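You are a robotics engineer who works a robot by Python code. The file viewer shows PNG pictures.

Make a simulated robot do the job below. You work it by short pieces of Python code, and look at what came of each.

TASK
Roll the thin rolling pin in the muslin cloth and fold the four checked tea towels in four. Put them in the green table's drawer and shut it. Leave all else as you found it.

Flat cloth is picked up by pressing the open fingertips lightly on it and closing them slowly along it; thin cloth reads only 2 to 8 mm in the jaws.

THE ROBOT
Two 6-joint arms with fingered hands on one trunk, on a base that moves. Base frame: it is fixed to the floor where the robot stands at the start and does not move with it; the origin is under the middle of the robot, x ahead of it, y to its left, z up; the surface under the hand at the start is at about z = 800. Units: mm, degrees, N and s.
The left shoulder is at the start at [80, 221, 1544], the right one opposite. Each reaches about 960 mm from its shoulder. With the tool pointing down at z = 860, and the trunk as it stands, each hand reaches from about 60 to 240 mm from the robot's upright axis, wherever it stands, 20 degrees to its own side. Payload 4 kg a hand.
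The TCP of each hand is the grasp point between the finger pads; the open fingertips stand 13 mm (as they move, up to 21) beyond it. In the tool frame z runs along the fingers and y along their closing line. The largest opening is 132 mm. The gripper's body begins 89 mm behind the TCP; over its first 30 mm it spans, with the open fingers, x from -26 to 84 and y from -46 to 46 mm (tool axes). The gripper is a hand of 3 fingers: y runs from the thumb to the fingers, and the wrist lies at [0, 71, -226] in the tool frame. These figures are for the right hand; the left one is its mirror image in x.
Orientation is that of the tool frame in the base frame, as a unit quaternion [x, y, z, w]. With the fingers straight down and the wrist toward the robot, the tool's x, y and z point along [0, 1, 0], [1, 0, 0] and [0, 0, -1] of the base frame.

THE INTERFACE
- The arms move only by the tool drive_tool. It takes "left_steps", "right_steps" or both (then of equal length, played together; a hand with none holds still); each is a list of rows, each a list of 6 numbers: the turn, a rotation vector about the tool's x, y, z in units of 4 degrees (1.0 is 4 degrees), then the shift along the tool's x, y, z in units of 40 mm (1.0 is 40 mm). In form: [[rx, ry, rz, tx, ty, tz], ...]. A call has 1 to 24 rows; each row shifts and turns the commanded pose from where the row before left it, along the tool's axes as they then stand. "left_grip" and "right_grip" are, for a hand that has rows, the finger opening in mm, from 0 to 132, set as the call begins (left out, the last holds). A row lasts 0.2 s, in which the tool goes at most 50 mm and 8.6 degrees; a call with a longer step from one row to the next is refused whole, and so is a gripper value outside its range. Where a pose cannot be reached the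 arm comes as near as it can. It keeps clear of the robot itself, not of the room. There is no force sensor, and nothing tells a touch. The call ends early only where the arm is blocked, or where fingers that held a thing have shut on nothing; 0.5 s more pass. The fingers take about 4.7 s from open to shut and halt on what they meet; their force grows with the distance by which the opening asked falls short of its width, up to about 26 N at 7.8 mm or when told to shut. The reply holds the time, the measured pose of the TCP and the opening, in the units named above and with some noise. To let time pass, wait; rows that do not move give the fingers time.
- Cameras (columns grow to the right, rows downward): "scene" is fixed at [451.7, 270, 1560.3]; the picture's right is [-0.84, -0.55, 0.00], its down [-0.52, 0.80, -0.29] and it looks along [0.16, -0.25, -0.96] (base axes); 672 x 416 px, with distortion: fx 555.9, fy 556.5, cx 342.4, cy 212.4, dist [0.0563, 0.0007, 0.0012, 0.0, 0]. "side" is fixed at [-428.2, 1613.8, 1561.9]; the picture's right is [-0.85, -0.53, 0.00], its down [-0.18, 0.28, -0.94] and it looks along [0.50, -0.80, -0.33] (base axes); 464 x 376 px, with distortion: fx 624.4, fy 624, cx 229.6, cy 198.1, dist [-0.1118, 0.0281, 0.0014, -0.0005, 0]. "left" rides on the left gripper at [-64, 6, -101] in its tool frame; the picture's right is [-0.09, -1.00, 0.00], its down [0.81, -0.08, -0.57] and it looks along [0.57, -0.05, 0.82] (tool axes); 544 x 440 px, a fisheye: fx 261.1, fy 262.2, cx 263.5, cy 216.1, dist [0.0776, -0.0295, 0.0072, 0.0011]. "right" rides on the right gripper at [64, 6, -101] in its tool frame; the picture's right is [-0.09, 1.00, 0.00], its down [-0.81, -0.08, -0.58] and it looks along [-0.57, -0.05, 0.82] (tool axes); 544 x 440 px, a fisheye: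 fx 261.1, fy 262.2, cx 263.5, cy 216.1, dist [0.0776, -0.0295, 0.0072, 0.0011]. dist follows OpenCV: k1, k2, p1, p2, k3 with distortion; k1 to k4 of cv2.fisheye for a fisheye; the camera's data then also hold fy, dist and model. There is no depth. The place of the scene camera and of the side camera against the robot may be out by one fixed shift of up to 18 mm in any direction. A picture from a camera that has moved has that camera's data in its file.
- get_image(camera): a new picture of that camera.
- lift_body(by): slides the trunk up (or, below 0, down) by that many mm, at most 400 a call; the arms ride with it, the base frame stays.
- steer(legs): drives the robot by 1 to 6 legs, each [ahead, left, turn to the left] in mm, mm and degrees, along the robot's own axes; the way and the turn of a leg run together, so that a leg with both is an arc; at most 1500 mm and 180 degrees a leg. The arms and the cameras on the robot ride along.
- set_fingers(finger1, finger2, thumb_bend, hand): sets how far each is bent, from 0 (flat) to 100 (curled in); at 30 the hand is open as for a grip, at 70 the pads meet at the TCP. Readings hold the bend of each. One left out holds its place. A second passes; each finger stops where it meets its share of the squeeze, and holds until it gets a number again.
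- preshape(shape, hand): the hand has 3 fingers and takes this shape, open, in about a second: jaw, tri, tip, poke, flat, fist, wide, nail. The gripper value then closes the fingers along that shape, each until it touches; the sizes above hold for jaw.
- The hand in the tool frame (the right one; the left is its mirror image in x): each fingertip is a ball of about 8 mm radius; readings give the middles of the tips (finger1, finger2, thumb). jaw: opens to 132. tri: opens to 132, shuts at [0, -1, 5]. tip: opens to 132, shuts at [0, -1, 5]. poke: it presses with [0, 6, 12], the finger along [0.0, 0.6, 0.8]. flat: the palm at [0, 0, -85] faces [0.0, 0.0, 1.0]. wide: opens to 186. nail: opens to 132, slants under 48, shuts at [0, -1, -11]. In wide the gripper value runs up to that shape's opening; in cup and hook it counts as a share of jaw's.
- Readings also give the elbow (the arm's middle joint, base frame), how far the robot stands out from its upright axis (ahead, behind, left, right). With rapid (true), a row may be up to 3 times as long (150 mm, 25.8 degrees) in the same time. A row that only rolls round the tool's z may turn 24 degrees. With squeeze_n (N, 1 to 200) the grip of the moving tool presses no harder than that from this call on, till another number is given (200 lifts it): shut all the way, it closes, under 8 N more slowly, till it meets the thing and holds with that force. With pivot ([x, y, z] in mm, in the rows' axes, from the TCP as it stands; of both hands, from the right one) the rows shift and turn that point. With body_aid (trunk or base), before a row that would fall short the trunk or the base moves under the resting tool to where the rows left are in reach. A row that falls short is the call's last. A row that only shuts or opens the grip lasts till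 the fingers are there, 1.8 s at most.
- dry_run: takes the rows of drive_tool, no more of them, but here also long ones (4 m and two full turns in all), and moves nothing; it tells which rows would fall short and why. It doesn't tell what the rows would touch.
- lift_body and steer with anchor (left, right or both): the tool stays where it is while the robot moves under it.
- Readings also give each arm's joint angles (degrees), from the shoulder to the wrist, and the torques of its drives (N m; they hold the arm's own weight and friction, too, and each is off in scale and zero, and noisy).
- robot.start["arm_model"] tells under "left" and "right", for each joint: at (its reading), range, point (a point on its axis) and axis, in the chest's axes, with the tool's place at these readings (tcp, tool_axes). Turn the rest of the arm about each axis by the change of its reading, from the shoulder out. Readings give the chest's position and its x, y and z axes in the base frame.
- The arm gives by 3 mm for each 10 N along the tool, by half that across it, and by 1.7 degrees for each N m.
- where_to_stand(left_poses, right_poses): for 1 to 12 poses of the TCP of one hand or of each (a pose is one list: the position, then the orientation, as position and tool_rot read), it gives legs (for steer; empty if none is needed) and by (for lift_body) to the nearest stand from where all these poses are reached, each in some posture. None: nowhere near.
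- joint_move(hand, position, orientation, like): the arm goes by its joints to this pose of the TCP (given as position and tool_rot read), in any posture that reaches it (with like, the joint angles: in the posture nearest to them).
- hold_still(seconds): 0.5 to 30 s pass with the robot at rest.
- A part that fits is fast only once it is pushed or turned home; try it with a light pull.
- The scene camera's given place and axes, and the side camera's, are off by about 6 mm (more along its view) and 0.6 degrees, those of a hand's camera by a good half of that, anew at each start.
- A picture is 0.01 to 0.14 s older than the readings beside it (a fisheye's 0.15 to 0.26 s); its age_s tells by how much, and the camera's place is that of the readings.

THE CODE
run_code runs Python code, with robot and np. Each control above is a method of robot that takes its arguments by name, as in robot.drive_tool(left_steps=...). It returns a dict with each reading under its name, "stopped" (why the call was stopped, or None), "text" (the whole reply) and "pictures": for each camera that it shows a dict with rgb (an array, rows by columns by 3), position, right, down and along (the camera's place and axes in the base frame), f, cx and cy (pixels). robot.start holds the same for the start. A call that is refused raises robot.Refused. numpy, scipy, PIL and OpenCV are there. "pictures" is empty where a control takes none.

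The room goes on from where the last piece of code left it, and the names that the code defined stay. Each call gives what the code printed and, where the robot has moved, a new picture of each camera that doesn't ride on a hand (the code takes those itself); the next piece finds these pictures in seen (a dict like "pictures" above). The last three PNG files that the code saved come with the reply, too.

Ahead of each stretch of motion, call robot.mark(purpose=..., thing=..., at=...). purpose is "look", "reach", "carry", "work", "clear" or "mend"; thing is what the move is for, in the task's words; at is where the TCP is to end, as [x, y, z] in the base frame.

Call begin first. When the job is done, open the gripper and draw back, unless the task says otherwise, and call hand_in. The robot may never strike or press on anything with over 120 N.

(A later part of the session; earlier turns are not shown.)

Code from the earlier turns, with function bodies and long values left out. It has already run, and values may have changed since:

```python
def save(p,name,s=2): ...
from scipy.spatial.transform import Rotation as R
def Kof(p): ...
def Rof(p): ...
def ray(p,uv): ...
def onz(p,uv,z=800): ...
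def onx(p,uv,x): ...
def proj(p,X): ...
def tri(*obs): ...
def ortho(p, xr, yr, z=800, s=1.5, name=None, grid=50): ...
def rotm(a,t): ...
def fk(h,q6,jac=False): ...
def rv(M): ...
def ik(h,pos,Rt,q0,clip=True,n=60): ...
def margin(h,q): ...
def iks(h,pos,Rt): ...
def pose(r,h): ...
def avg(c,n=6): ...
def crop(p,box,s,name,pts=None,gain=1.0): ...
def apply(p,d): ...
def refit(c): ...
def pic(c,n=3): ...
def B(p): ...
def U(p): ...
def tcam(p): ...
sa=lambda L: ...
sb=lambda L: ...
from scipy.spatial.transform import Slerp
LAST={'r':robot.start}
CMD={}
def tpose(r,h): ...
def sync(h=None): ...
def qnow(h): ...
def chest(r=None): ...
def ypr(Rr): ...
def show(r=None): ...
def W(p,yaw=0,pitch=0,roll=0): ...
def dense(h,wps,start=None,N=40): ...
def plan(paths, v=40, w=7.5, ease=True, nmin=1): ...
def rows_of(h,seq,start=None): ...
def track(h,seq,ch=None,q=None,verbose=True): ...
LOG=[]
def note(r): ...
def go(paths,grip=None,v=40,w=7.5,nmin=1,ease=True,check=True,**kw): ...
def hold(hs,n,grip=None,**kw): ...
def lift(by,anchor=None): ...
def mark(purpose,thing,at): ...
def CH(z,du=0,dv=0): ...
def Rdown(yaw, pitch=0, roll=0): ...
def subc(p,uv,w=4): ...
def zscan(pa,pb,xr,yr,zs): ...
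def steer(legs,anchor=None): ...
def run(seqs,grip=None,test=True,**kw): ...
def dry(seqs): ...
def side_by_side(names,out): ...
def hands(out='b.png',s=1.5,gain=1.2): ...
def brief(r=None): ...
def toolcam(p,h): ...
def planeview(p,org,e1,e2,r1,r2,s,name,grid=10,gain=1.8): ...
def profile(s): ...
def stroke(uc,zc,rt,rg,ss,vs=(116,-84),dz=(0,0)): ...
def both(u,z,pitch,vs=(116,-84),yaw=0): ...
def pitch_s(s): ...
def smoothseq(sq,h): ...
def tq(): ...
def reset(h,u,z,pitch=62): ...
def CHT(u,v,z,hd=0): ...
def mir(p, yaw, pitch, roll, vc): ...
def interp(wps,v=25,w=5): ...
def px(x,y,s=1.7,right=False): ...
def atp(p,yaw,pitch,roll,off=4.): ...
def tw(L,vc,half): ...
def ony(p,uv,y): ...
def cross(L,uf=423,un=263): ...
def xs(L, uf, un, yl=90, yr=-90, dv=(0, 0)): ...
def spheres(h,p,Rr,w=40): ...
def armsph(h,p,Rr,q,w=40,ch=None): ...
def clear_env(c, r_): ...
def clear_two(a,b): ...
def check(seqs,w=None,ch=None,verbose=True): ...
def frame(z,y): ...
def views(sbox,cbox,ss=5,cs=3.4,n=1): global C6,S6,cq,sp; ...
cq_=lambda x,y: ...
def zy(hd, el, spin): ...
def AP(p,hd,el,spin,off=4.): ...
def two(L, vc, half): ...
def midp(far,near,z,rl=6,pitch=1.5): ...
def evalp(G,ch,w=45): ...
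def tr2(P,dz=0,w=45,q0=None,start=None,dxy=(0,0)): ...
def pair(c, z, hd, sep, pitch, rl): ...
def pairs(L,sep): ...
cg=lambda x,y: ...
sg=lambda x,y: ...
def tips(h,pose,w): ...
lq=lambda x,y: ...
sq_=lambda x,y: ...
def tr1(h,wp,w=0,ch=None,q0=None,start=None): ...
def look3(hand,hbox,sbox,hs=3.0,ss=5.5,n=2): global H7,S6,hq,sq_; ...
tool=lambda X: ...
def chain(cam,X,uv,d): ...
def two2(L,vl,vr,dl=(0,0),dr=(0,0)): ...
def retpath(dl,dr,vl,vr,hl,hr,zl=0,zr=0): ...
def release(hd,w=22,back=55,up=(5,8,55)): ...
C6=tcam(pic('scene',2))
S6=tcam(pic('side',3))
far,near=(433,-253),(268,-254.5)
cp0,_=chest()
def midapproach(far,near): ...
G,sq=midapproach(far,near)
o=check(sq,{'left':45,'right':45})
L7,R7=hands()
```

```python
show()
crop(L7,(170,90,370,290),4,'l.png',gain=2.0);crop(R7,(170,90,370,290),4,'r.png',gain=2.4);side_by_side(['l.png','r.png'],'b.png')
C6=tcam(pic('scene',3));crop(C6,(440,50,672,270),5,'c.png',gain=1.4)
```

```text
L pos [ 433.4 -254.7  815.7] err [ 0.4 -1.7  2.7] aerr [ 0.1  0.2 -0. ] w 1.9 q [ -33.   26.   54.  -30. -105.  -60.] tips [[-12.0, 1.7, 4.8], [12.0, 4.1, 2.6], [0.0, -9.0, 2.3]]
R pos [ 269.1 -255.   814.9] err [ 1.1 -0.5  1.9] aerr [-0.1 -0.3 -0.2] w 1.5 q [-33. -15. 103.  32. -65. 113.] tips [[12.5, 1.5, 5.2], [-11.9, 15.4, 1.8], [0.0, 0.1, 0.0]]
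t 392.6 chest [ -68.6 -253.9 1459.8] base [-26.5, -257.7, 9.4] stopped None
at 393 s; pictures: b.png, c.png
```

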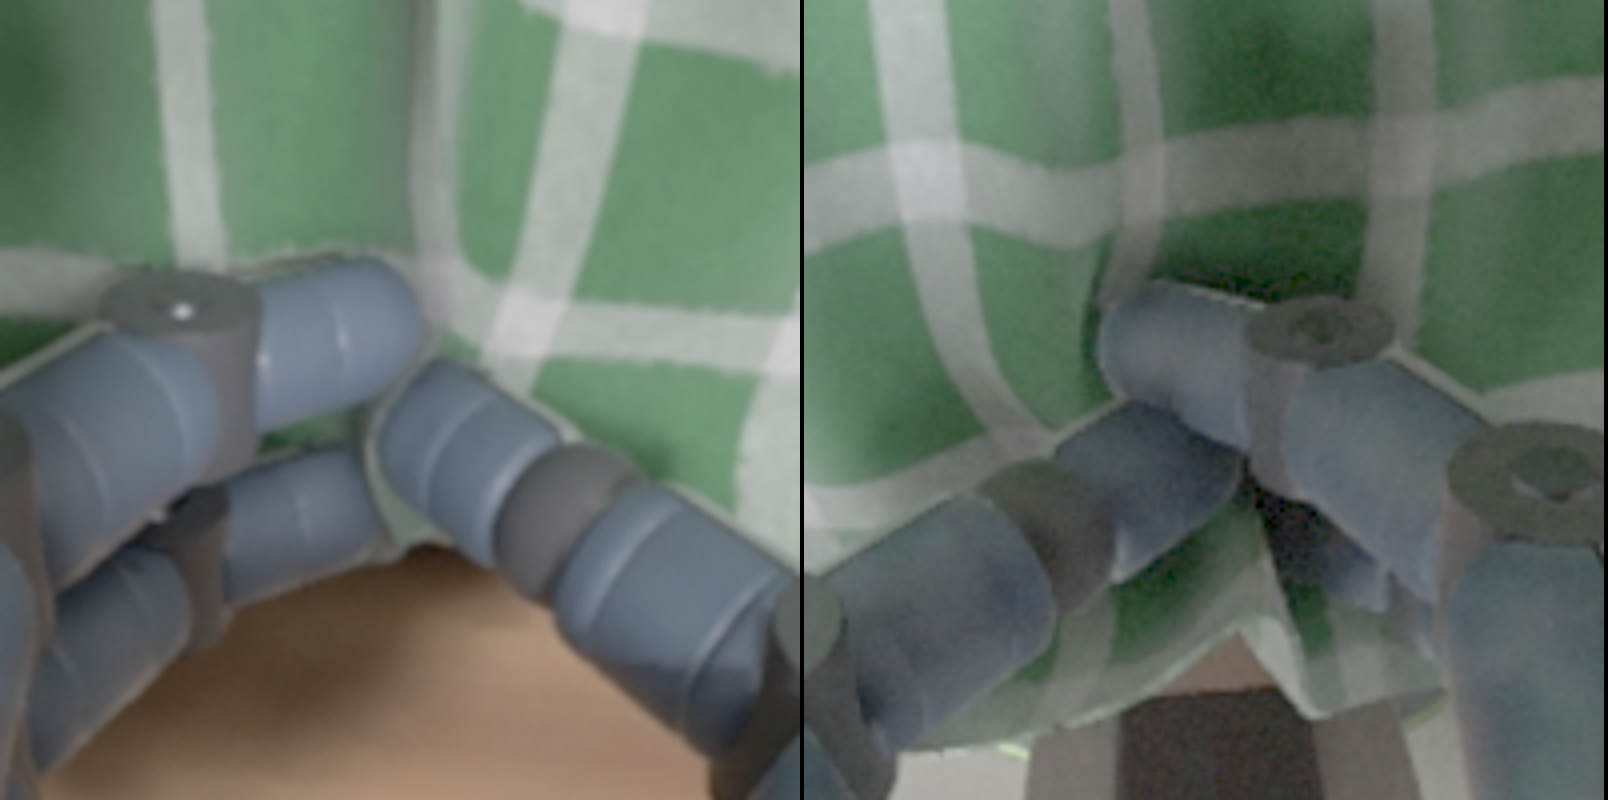

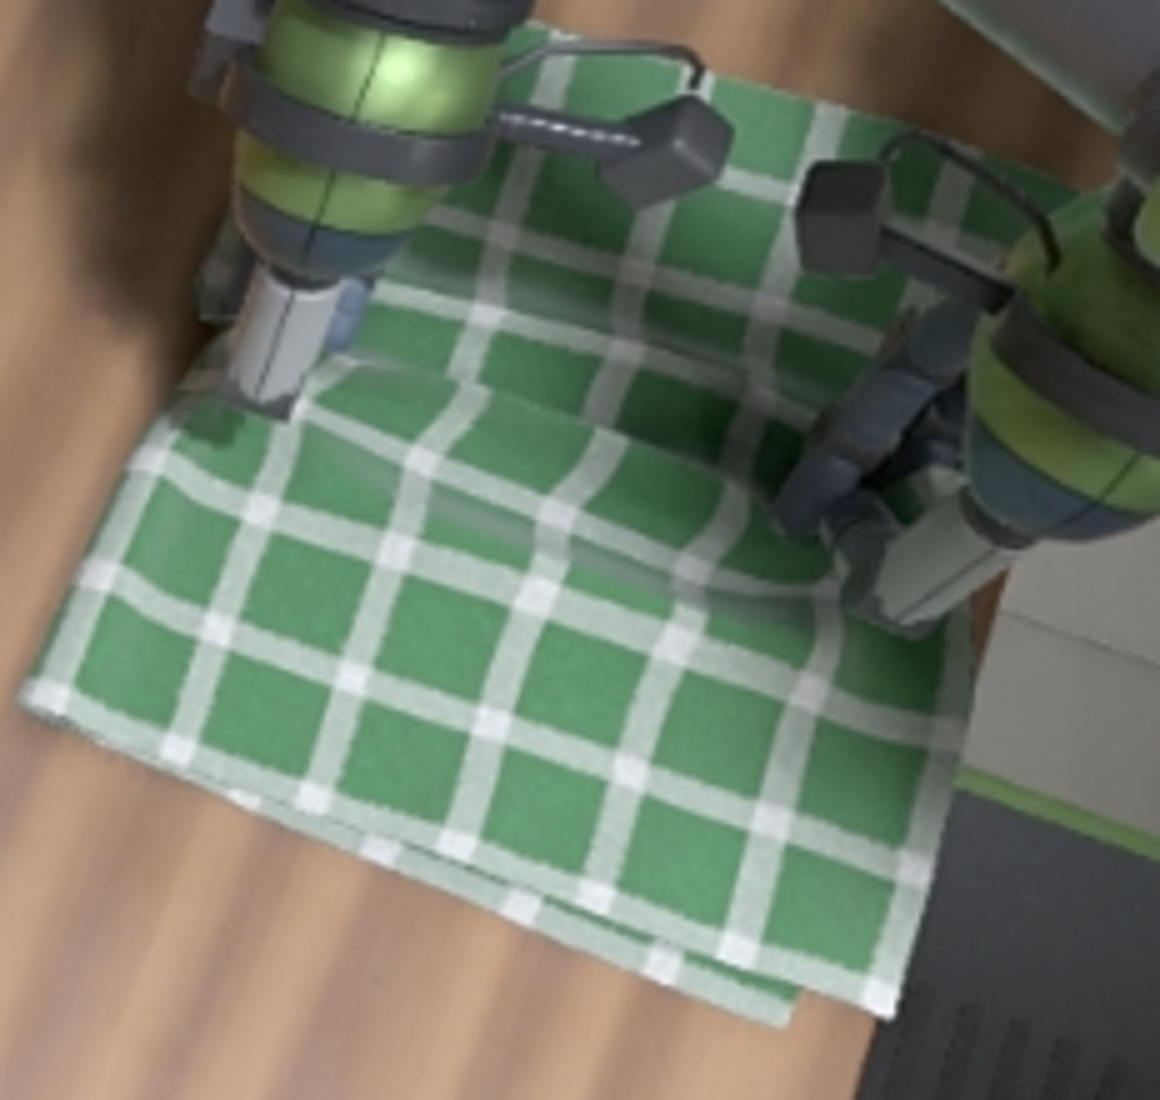

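```python
mark('mend','green tea towel',G['right'][0])
G2={h:(G[h][0]+[0,0,1.0],G[h][1]) for h in G}
run({h:[G2[h]]*12 for h in G2},{'left':68,'right':68});brief()
L7,R7=hands()
C6=tcam(pic('scene',2));ortho(C6,(180,520),(-460,-40),805,2.4,'a.png')
```

```text
L cmd z 814.0 err [ 0.4 -0.7  1.1] aerr [-0.1  0.1  0.1] w 27.5 tipz [812.1 810.3 811.6] tq [14.97, 3.22, -0.29]
R cmd z 814.0 err [ 0.6 -0.4  1.7] aerr [-0.2 -0.1 -0.1] w 26.7 tipz [812.6 810.8 812.4] tq [3.41, 4.7, 0.58]
at 395 s; pictures: scene, side, b.png, a.png
```

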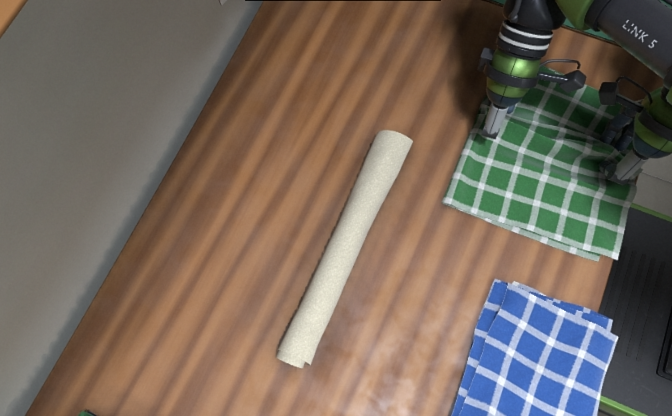

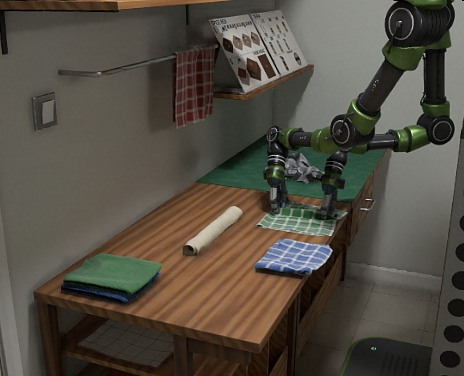

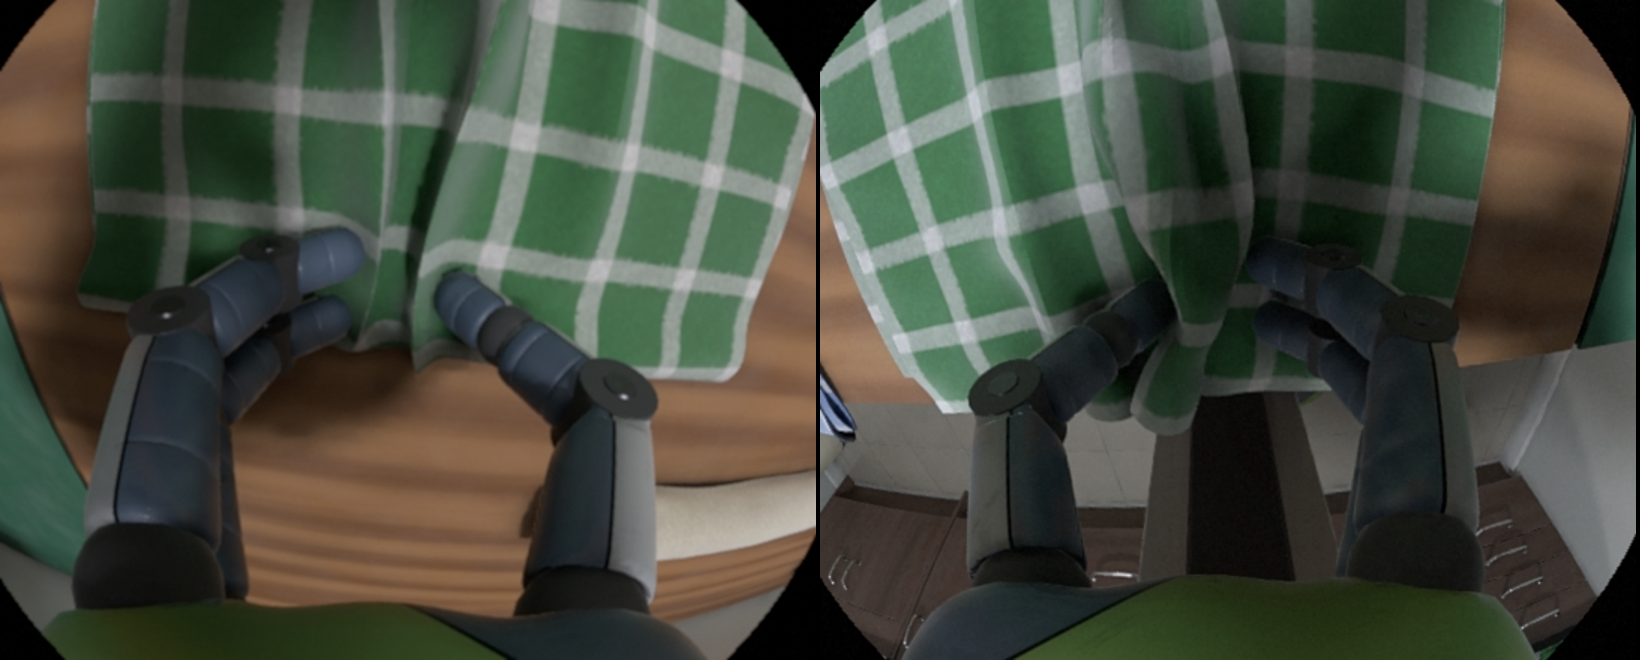

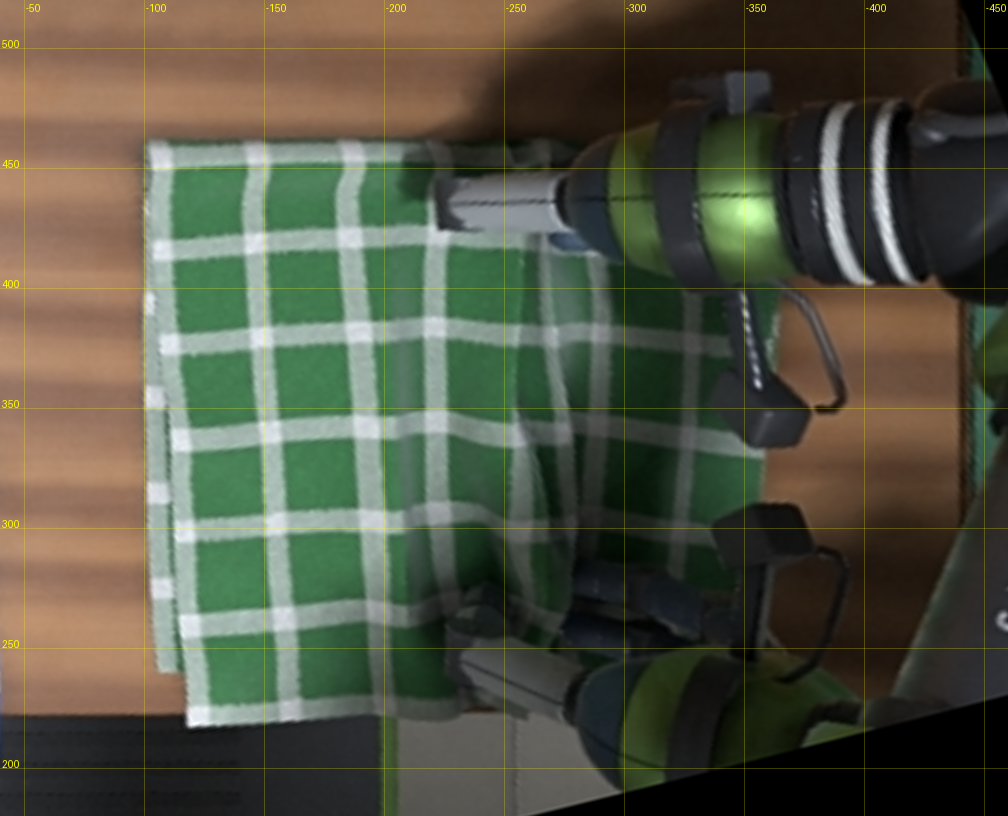

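```python
print(LAST['r']['text'])
r=robot.get_image(camera='left');print({k:v for k,v in r.items() if 'width' in k or 'tips' in k or k=='time_s'})
print([(l['time_s'],l['left_width'],l['right_width']) for l in LOG[-4:]])
```

```text
time_s: 395.3
left_position: [470.3, -176.2, 815.1]
left_tool_rot: [0.995, 0.09, -0.047, 0.018]
left_width: 27.5
left_shape: jaw
left_bend: [65.0, 63.0, 61.0]
left_fingertips: [[-11.6, 17.0, 4.6], [11.4, 19.6, 4.3], [0.2, -21.5, 2.9]]
left_joint angles: [-32.6, 25.8, 0.0, 54.2, -29.8, -105.2, -60.2]
left_joint torques: [-0.9, 14.97, -0.13, 3.22, -0.39, -0.29, 0.01]
left_elbow: [198.0, -107.0, 1139.0]
right_position: [308.1, -205.5, 815.7]
right_tool_rot: [0.995, 0.09, 0.05, 0.01]
right_width: 26.7
right_shape: jaw
right_bend: [63.0, 62.0, 62.0]
right_fingertips: [[11.7, 20.4, 4.9], [-11.5, 20.8, 4.4], [0.0, -19.3, 2.8]]
right_joint angles: [-33.4, -14.7, 0.0, 103.6, 31.9, -65.4, 113.3]
right_joint torques: [1.62, 3.41, -0.67, 4.7, -0.06, 0.58, -0.08]
right_elbow: [48.0, -505.0, 1088.0]
left joints allow a turn about the tool's z of: [110.0, -230.0]
right joints allow a turn about the tool's z of: [40.0, -30.0]
trunk travel left (down, up): [-712.0, 128.0]
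robot x, y, heading: [-26.5, -257.7, 9.4]
stands out: [580.0, 290.0, 320.0, 320.0]
chest position: [-23.7, -261.8, 1459.8]
chest axes: [[0.9857, 0.1686, -0.0012], [-0.1686, 0.9857, 0.0007], [0.0013, -0.0005, 1.0]]
{}
[(383.2, 22.8, 23.5), (388.1, 44.9, 45.7), (392.6, 1.9, 1.5), (395.3, 27.5, 26.7)]
at 395 s; pictures: none, as the robot has not moved
```

```python
U_={h:[(CMD[h][0]+[0,0,32],CMD[h][1])] for h in G}
sq=plan(U_,9,7.5,True,1);check(sq,{'left':60,'right':60})
run(sq,{'left':60,'right':60});brief()
L7,R7=hands()
C6=tcam(pic('scene',2));ortho(C6,(180,520),(-460,-40),805,2.4,'a.png')
S6=tcam(pic('side',3));crop(S6,(245,170,365,260),9,'c.png',gain=1.4)
```

```text
{'left': {'err': 0.2, 'marg': 5, 'step': 2, 'env': 3, 'qend': [-32, 25, 61, -31, -110, -63]}, 'right': {'err': 0.1, 'marg': 39, 'step': 1, 'env': 3, 'qend': [-33, -15, 108, 31, -70, 116]}, 'two': 8}
L cmd z 846.0 err [ 0.5 -0.6 -0. ] aerr [-0.1  0.1  0.1] w 59.8 tipz [843.2 841.8 841.1] tq [15.84, 4.72, -0.41]
R cmd z 846.0 err [ 0.2 -0.5 -0. ] aerr [-0.2 -0.1 -0.1] w 59.8 tipz [843.6 841.2 840.8] tq [5.07, 6.51, 0.58]
at 397 s; pictures: scene, side, b.png, a.png, c.png
```

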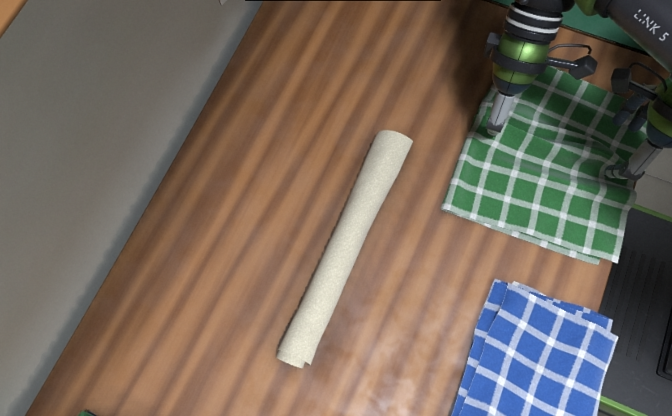

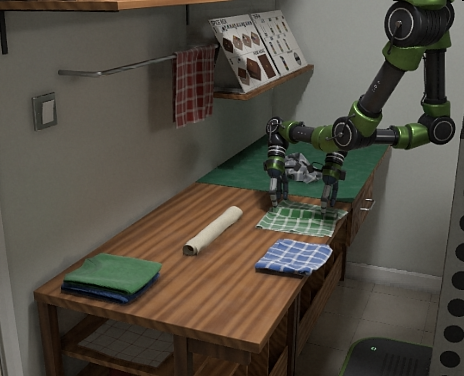

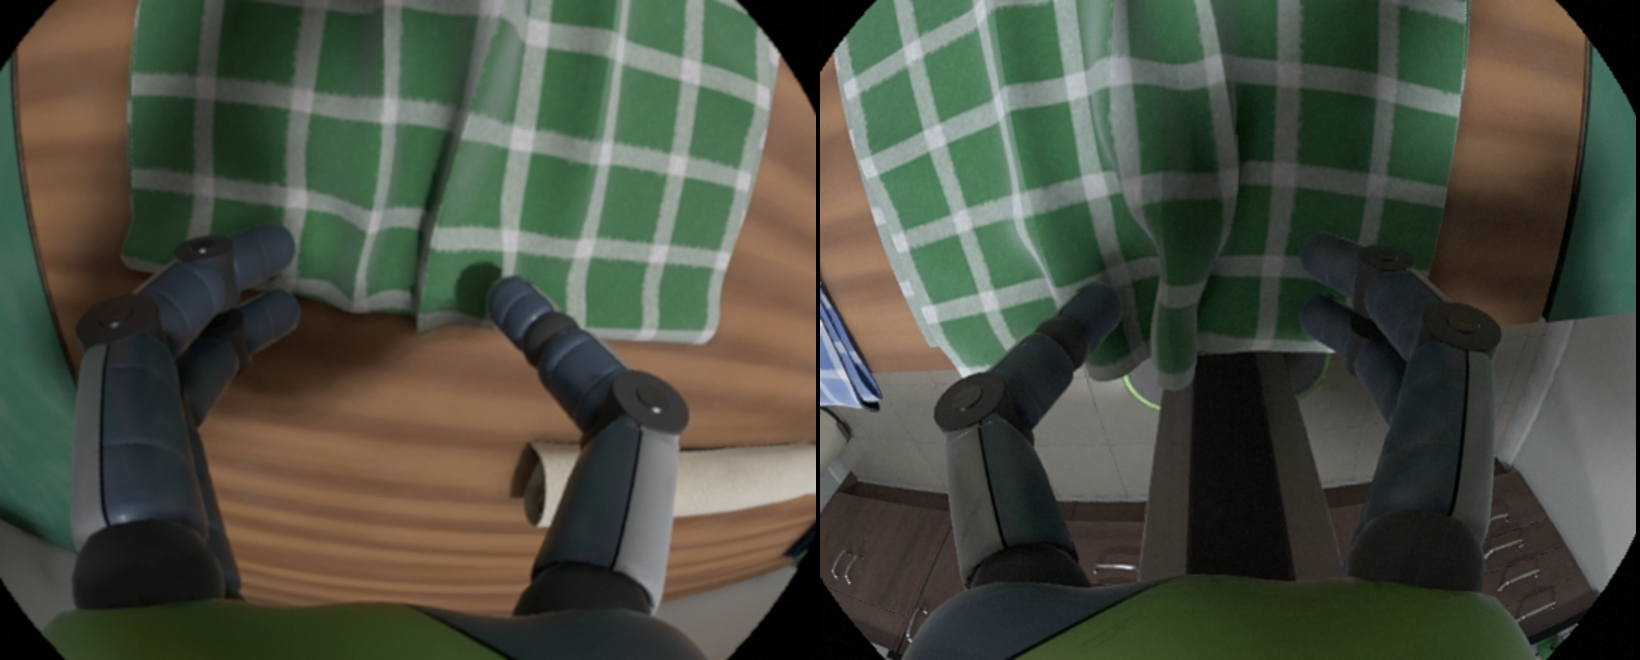

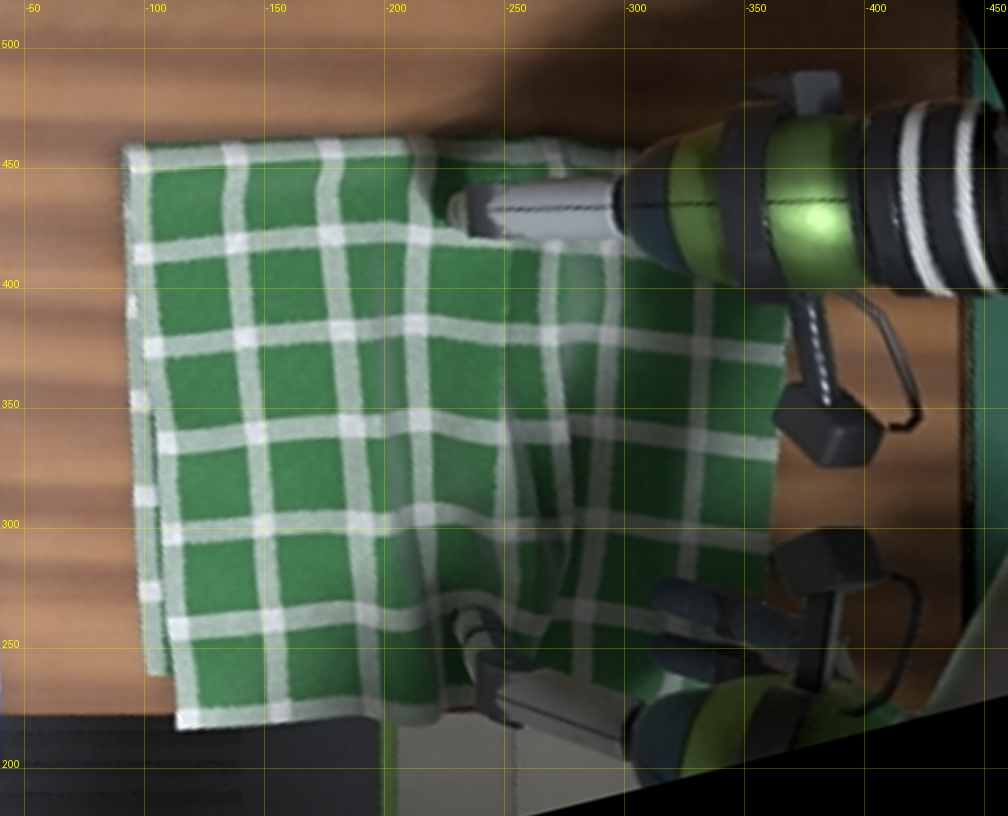

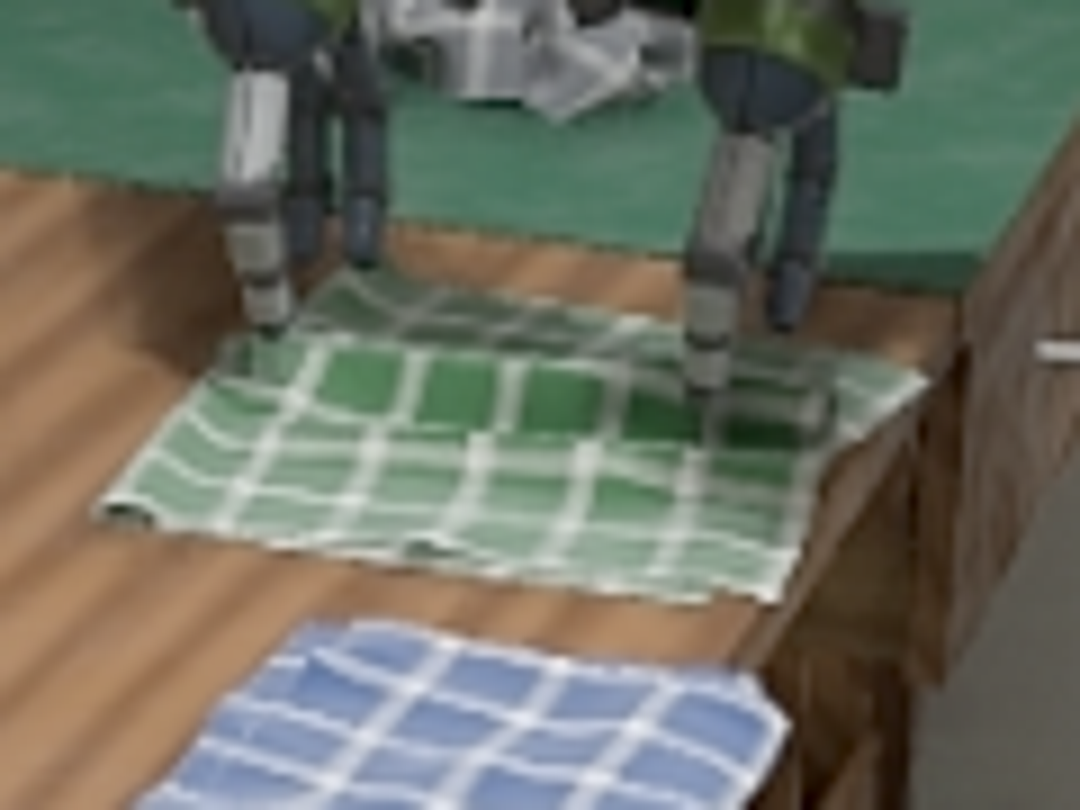

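```python
def thumbpose(tp,yaw,pitch,roll,w=60):
    Rr=Rdown(yaw,pitch,roll);return (np.array(tp,float)-Rr@np.array([0,-(w/2+9.5),4.]),Rr)
TL=lambda v,z:thumbpose((412,v,z),-90,14,-6);TR=lambda v,z:thumbpose((272,v,z),-90,14,17)
P={'left':[TL(-158,830),TL(-155,810.3)],'right':[TR(-160,830),TR(-158,810.3)]}
sq=plan(P,12,6,True,1);o=check(sq,{'left':60,'right':60});print(dry(sq))
check(plan({'left':P['left']+[TL(-118,810.3)],'right':P['right']+[TR(-103,810.3)]},12,6,True,1),{'left':60,'right':60})
```

```text
{'left': {'err': 0.2, 'marg': 5, 'step': 4, 'env': 1, 'qend': [-22, 13, 76, -23, -103, -73]}, 'right': {'err': 0.3, 'marg': 38, 'step': 7, 'env': 1, 'qend': [-53, -8, 99, 6, -61, 134]}, 'two': -13}
[('right hand would fall short', 'row 6 (row 6: the arm would meet the other arm; short by 8.0 mm and 4.0 degrees; the last pose is in reach with the trunk moved by 50.0 mm; with body_aid the robot looks for a place from which the rows are in reach)')]
{'left': {'err': 0.2, 'marg': 5, 'step': 4, 'env': 1, 'qend': [-18, 11, 79, -24, -102, -77]}, 'right': {'err': 0.2, 'marg': 33, 'step': 6, 'env': 1, 'qend': [-58, -1, 92, 3, -61, 139]}, 'two': -43}
at 397 s; pictures: scene, side
```

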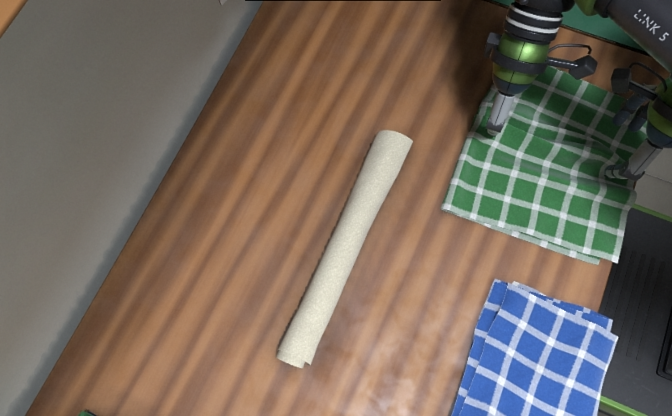

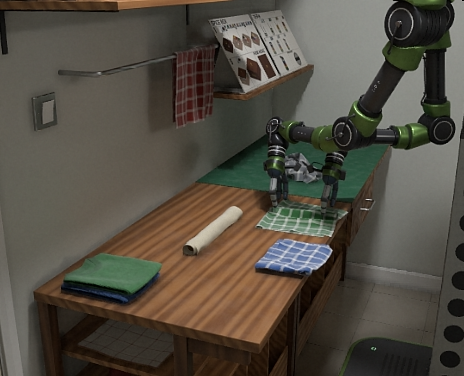

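```python
mark('mend','green tea towel',(272,-340,814))
for h in('left','right'):
    note(robot.set_fingers(thumb_bend=5,hand=h))
show()
def fpose(tp,yaw,pitch,roll,y=38.):
    Rr=Rdown(yaw,pitch,roll);return (np.array(tp,float)-Rr@np.array([0,y,5.]),Rr)
FL=lambda v,z:fpose((428,v,z),-90,1,-5);FR=lambda v,z:fpose((272,v,z),-90,1,10)
P={'left':[FL(-318,832),FL(-322,810.8),FL(-362,810.8)],'right':[FR(-306,832),FR(-310,812),FR(-374,812)]}
sq=plan(P,12,6,True,1);o=check(sq,{'left':60,'right':60});print(dry(sq))
```

```text
L pos [ 433.7 -253.6  845.9] err [ 0.7 -0.6 -0.1] aerr [-0.1  0.1  0.1] w 124.3 q [ -33.   24.   62.  -31. -110.  -63.] tips [[-11.6, 37.5, 5.0], [12.1, 36.6, 4.1], [0.3, -99.4, -11.2]]
R pos [ 268.3 -254.8  846. ] err [ 0.3 -0.3 -0. ] aerr [-0.2 -0.1 -0.1] w 121.6 q [-34. -15. 109.  31. -70. 116.] tips [[11.6, 37.4, 4.6], [-12.5, 38.6, 4.7], [1.1, -98.4, -10.1]]
t 399.7 chest [ -67.  -253.6 1459.8] base [-26.5, -257.7, 9.4] stopped None
{'left': {'err': 0.2, 'marg': 5, 'step': 4, 'env': 0, 'qend': [-39, 36, 36, -27, -101, -51]}, 'right': {'err': 0.2, 'marg': 38, 'step': 3, 'env': 0, 'qend': [-18, -22, 108, 37, -69, 96]}, 'two': 8}
[]
at 400 s; pictures: scene, side
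```

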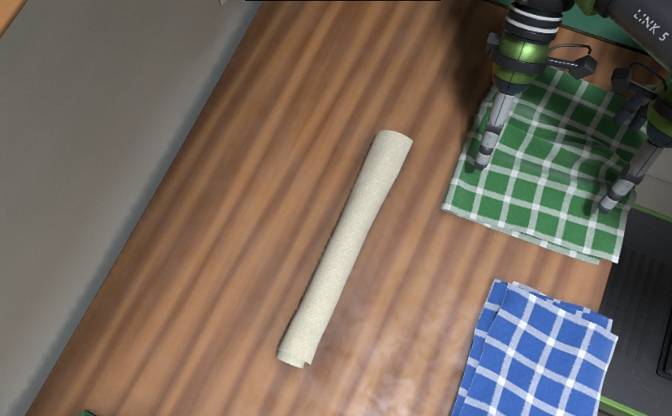

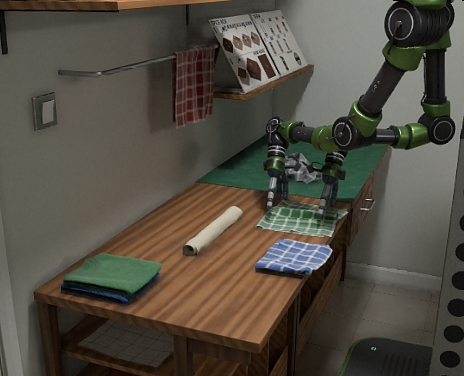

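```python
a=plan({h:P[h][:2] for h in P},12,6,True,1)
b={h:[(P[h][1][0]+(P[h][2][0]-P[h][1][0])*t,P[h][1][1]) for t in np.linspace(0,1,9)[1:]] for h in P}
run({h:a[h]+b[h] for h in P});brief()
L7,R7=hands()
C6=tcam(pic('scene',2));ortho(C6,(180,520),(-460,-40),805,2.4,'a.png')
S6=tcam(pic('side',3));crop(S6,(245,170,365,260),9,'c.png',gain=1.4)
```

```text
L cmd z 815.1 err [-0.  -0.5 -0. ] aerr [-0.4  0.1  0.1] w 124.3 tipz [812.1 810.7 823.8] tq [17.08, 3.43, -0.11]
R cmd z 816.3 err [ 0.3 -0.3  0.8] aerr [-0.2  0.1 -0.2] w 123.8 tipz [815.3 811.1 825.1] tq [1.55, 6.65, 0.24]
at 403 s; pictures: scene, side, b.png, a.png, c.png
```

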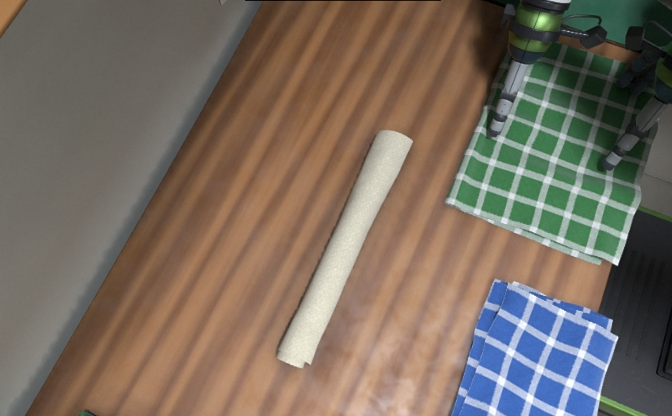

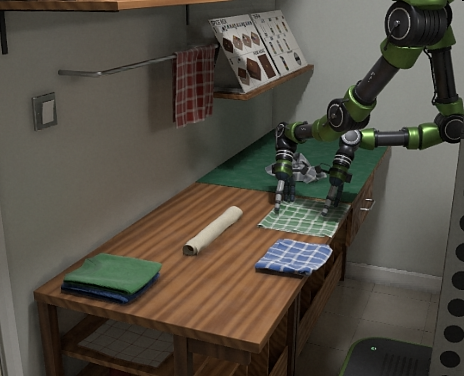

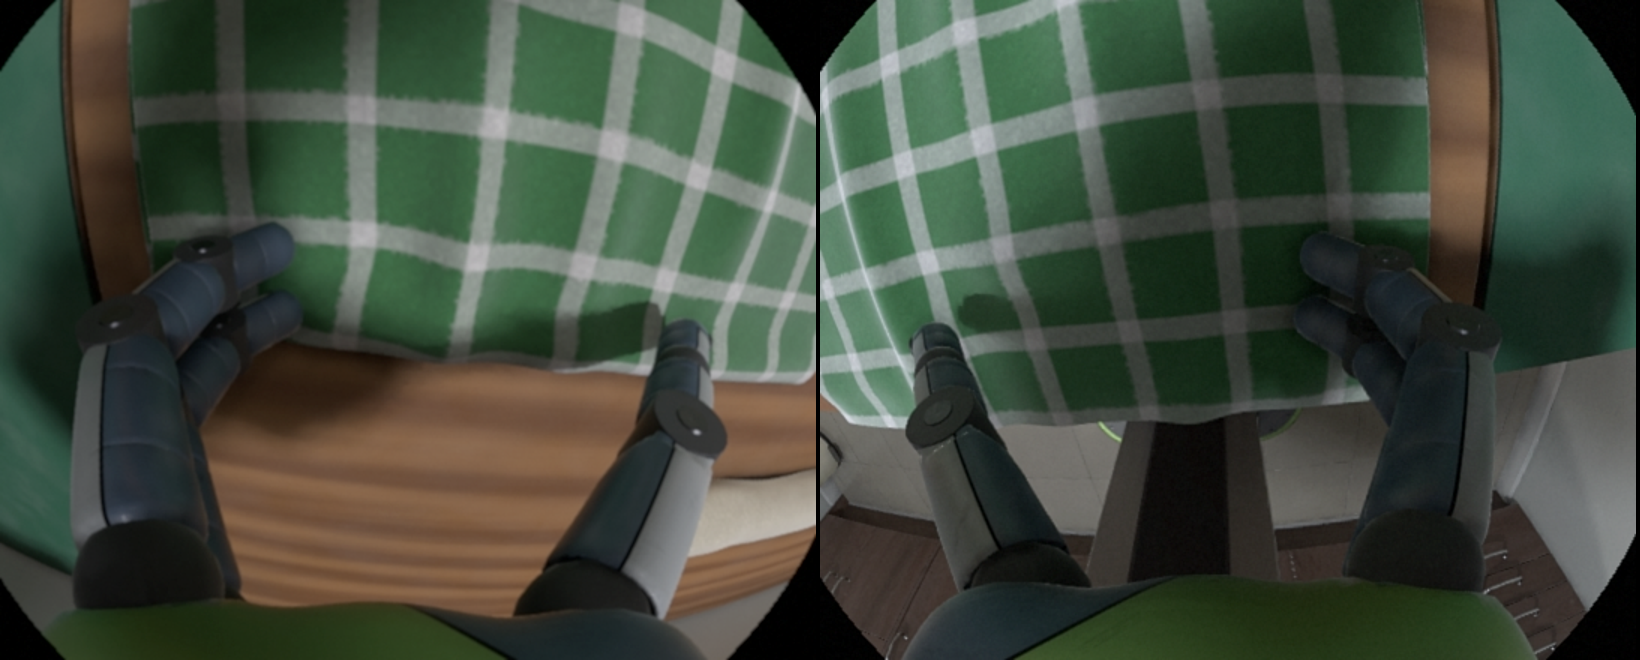

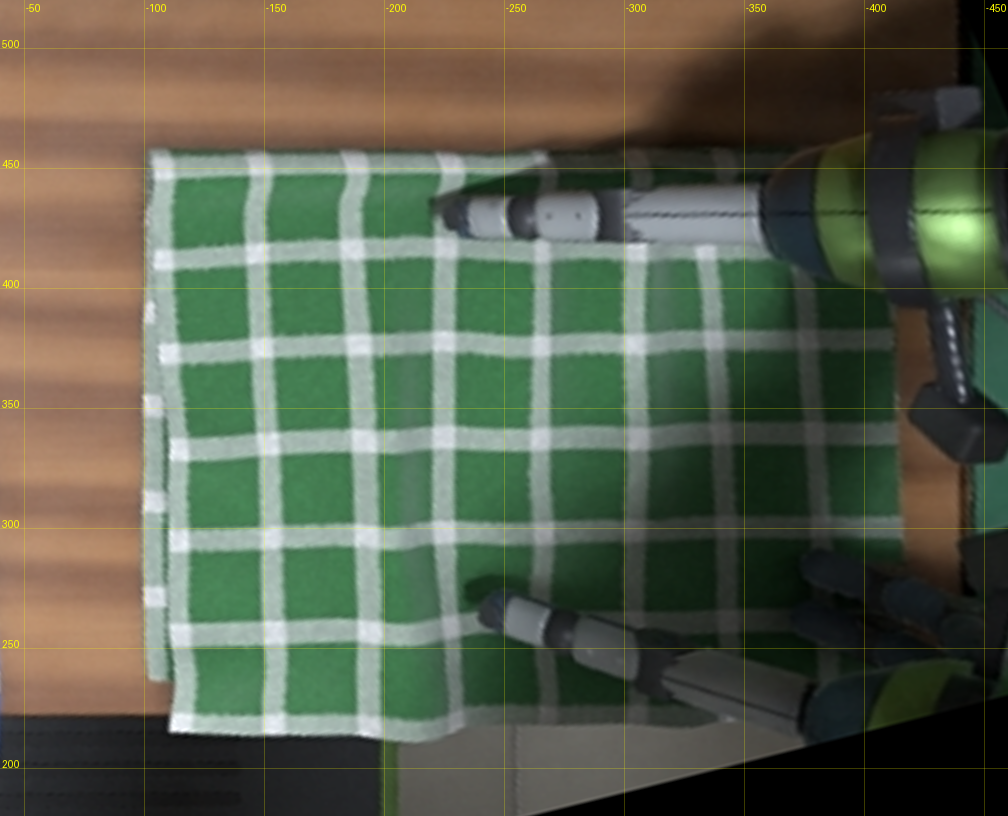

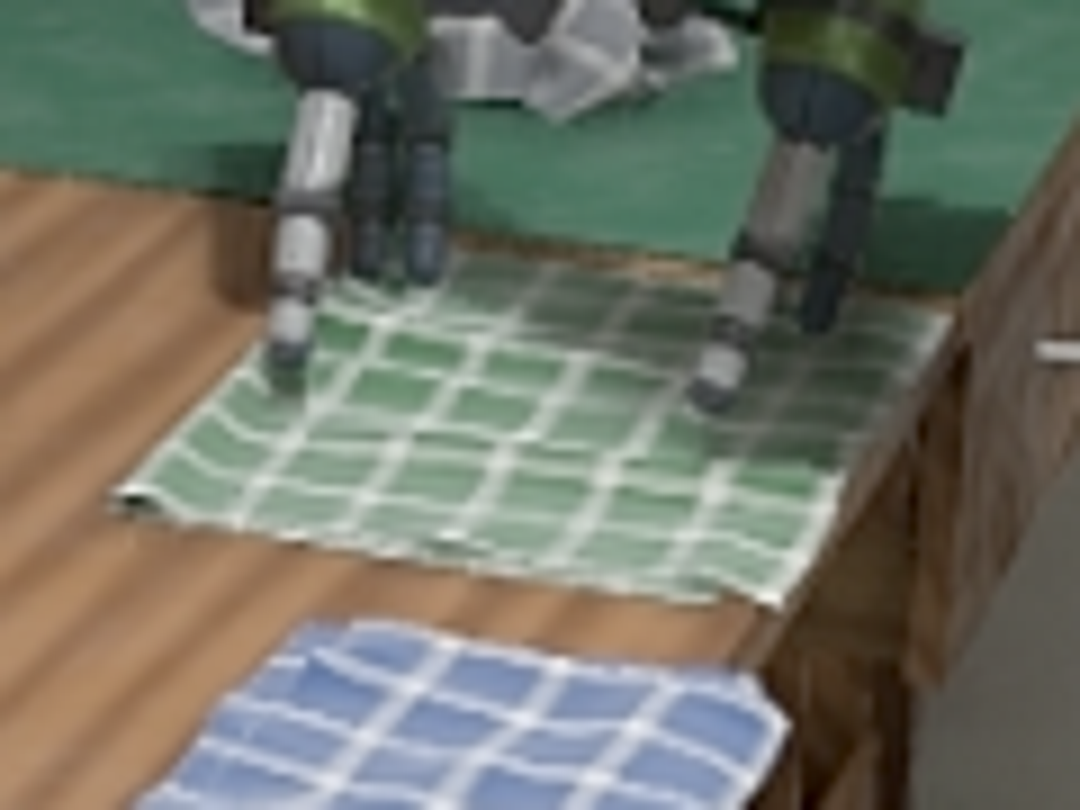

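```python
far,near=(429,-258),(265,-258)
G=midp(far,near,814,rl=5.5);Gh=midp(far,near,834,pitch=3,rl=6)
P={h:[(CMD[h][0]+[0,8,17],CMD[h][1]),(Gh[h][0]+[0,-12,3],Gh[h][1]),(G[h][0]+[0,0,10],G[h][1])] for h in G}
a=plan(P,14,6,True,1);sq={h:a[h]+[(G[h][0]+[0,0,dz],G[h][1]) for dz in(5,2,0)] for h in G}
o=check(sq,{'left':66,'right':66});print(len(sq['left']))
mark('reach','green tea towel',G['right'][0])
run(sq,{'left':66,'right':66});brief()
L8,R8=hands('a.png')
mark('work','green tea towel',G['right'][0])
hold(['left','right'],6,{'left':34,'right':34});brief()
L7,R7=hands()
```

```text
{'left': {'err': 0.3, 'marg': 7, 'step': 6, 'env': -1, 'qend': [-33, 26, 53, -30, -105, -60]}, 'right': {'err': 0.2, 'marg': 36, 'step': 4, 'env': -1, 'qend': [-33, -15, 103, 32, -65, 113]}, 'two': 12}
12
L cmd z 814.0 err [-0.1 -0.3  2.1] aerr [0.1 0.1 0.1] w 66.0 tipz [813.1 811.2 811.3] tq [14.31, 3.38, 0.19]
R cmd z 814.0 err [ 0.8 -0.   2. ] aerr [ 0.1 -0.1  0.2] w 66.0 tipz [812.9 810.8 810.5] tq [3.76, 5.56, 0.57]
L cmd z 814.0 err [ 0.3 -1.3  1. ] aerr [-0.1  0.   0.2] w 13.8 tipz [811.7 810.3 811.8] tq [14.94, 3.74, -0.22]
R cmd z 814.0 err [0.8 0.1 1.3] aerr [-0.  -0.   0.1] w 14.8 tipz [812.3 811.  812.3] tq [3.18, 5.14, 0.48]
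at 408 s; pictures: scene, side, a.png, b.png
```

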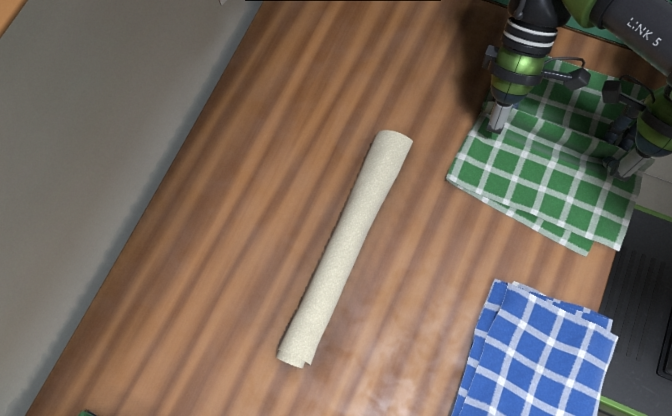

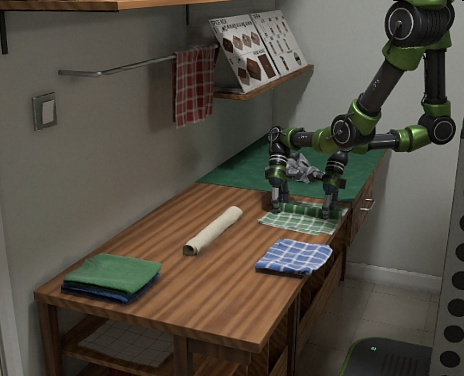

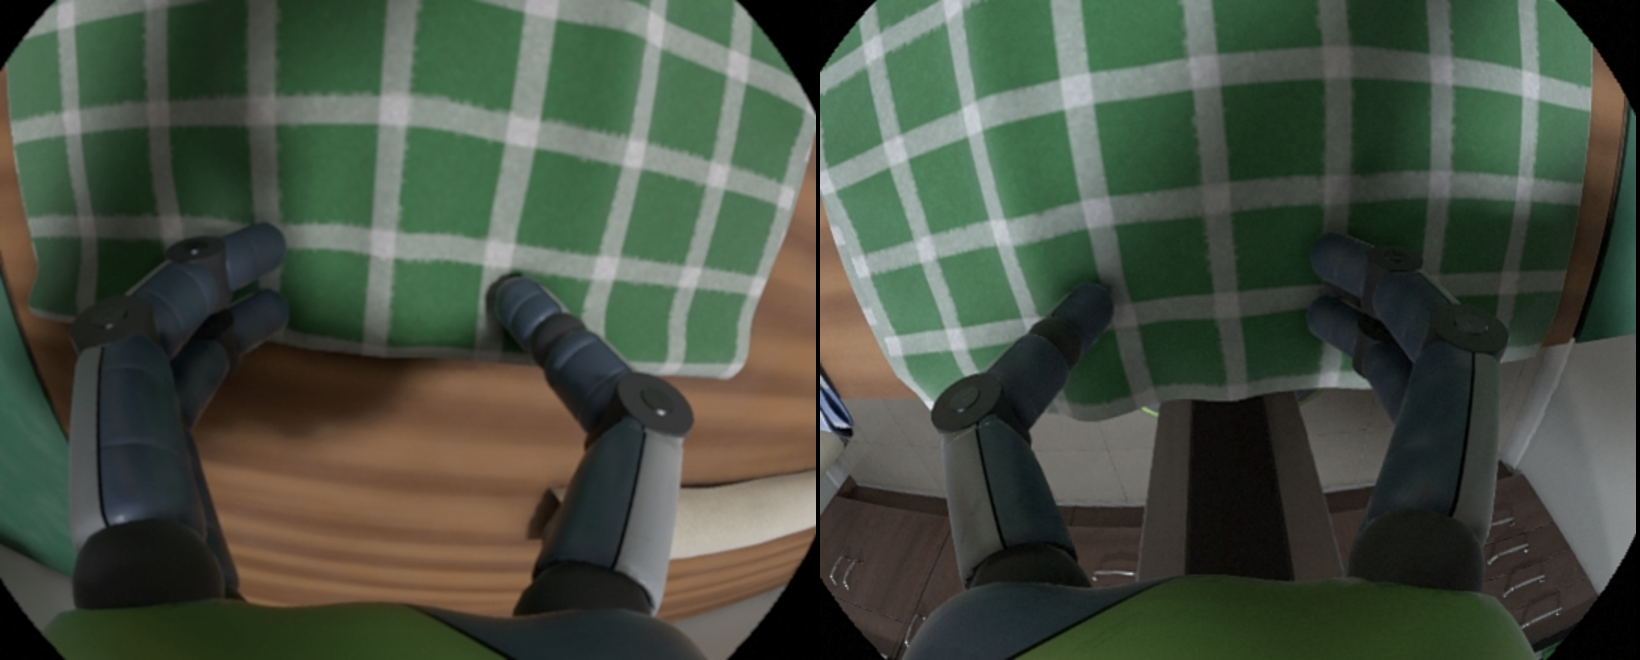

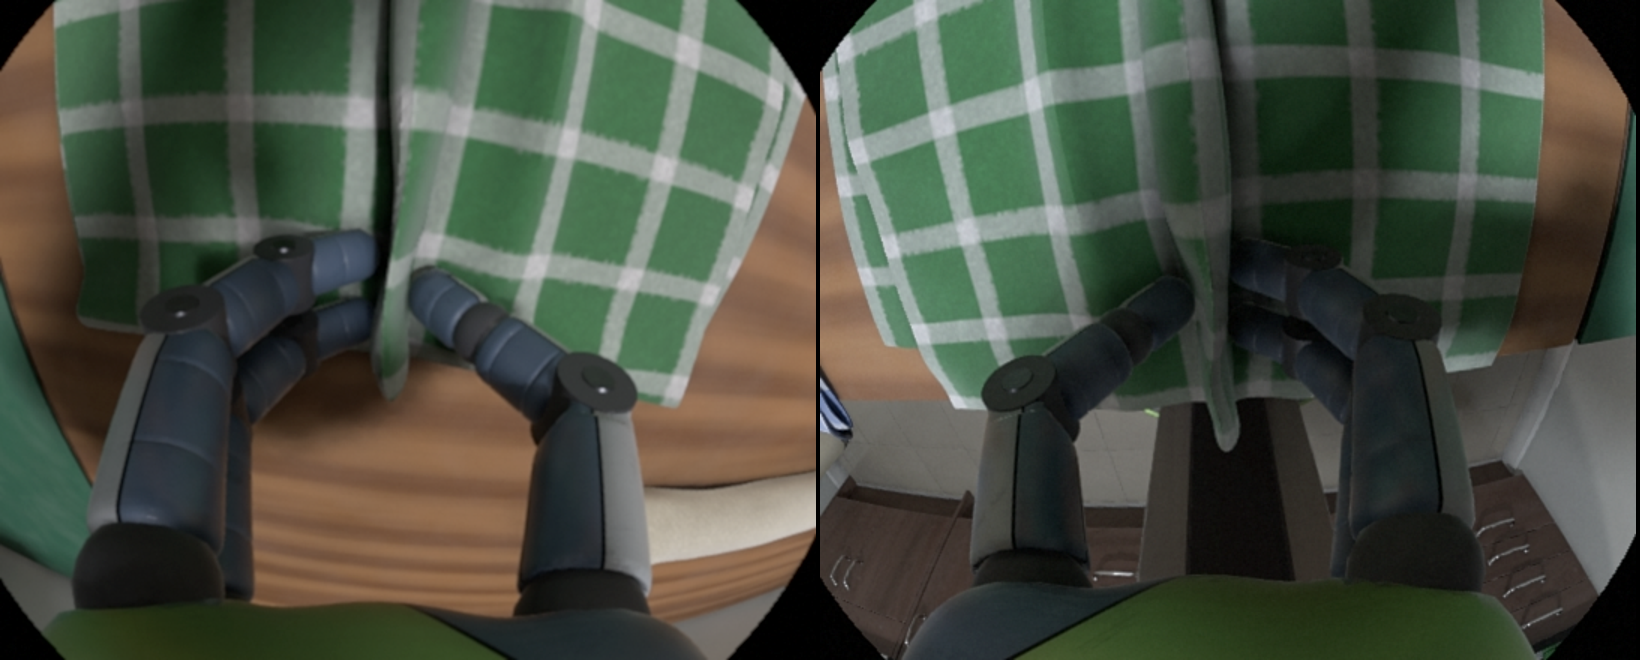

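```python
hold(['left','right'],1,{'left':0,'right':0});brief()
lift(60)
L7,R7=hands();brief()
S6=tcam(pic('side',3));crop(S6,(245,160,365,250),9,'c.png',gain=1.4)
```

```text
L cmd z 814.0 err [ 0.1 -1.2  0.1] aerr [-0.1  0.   0.2] w 11.4 tipz [812.1 810.1 813.1] tq [14.9, 4.56, -0.19]
R cmd z 814.0 err [ 1.  -0.3  0.4] aerr [-0.  -0.   0.2] w 11.6 tipz [812.6 811.1 814.1] tq [3.89, 6.44, 0.52]
L cmd z 874.0 err [-0.  -0.3 -1.3] aerr [-0.1  0.2  0. ] w 11.4 tipz [870.7 868.7 871.7] tq [16.17, 4.49, -0.28]
R cmd z 874.0 err [ 1.1 -0.5 -0.6] aerr [-0.  -0.   0.2] w 9.7 tipz [871.6 869.6 873.1] tq [4.55, 7.02, 0.56]
at 410 s; pictures: scene, side, b.png, c.png
```

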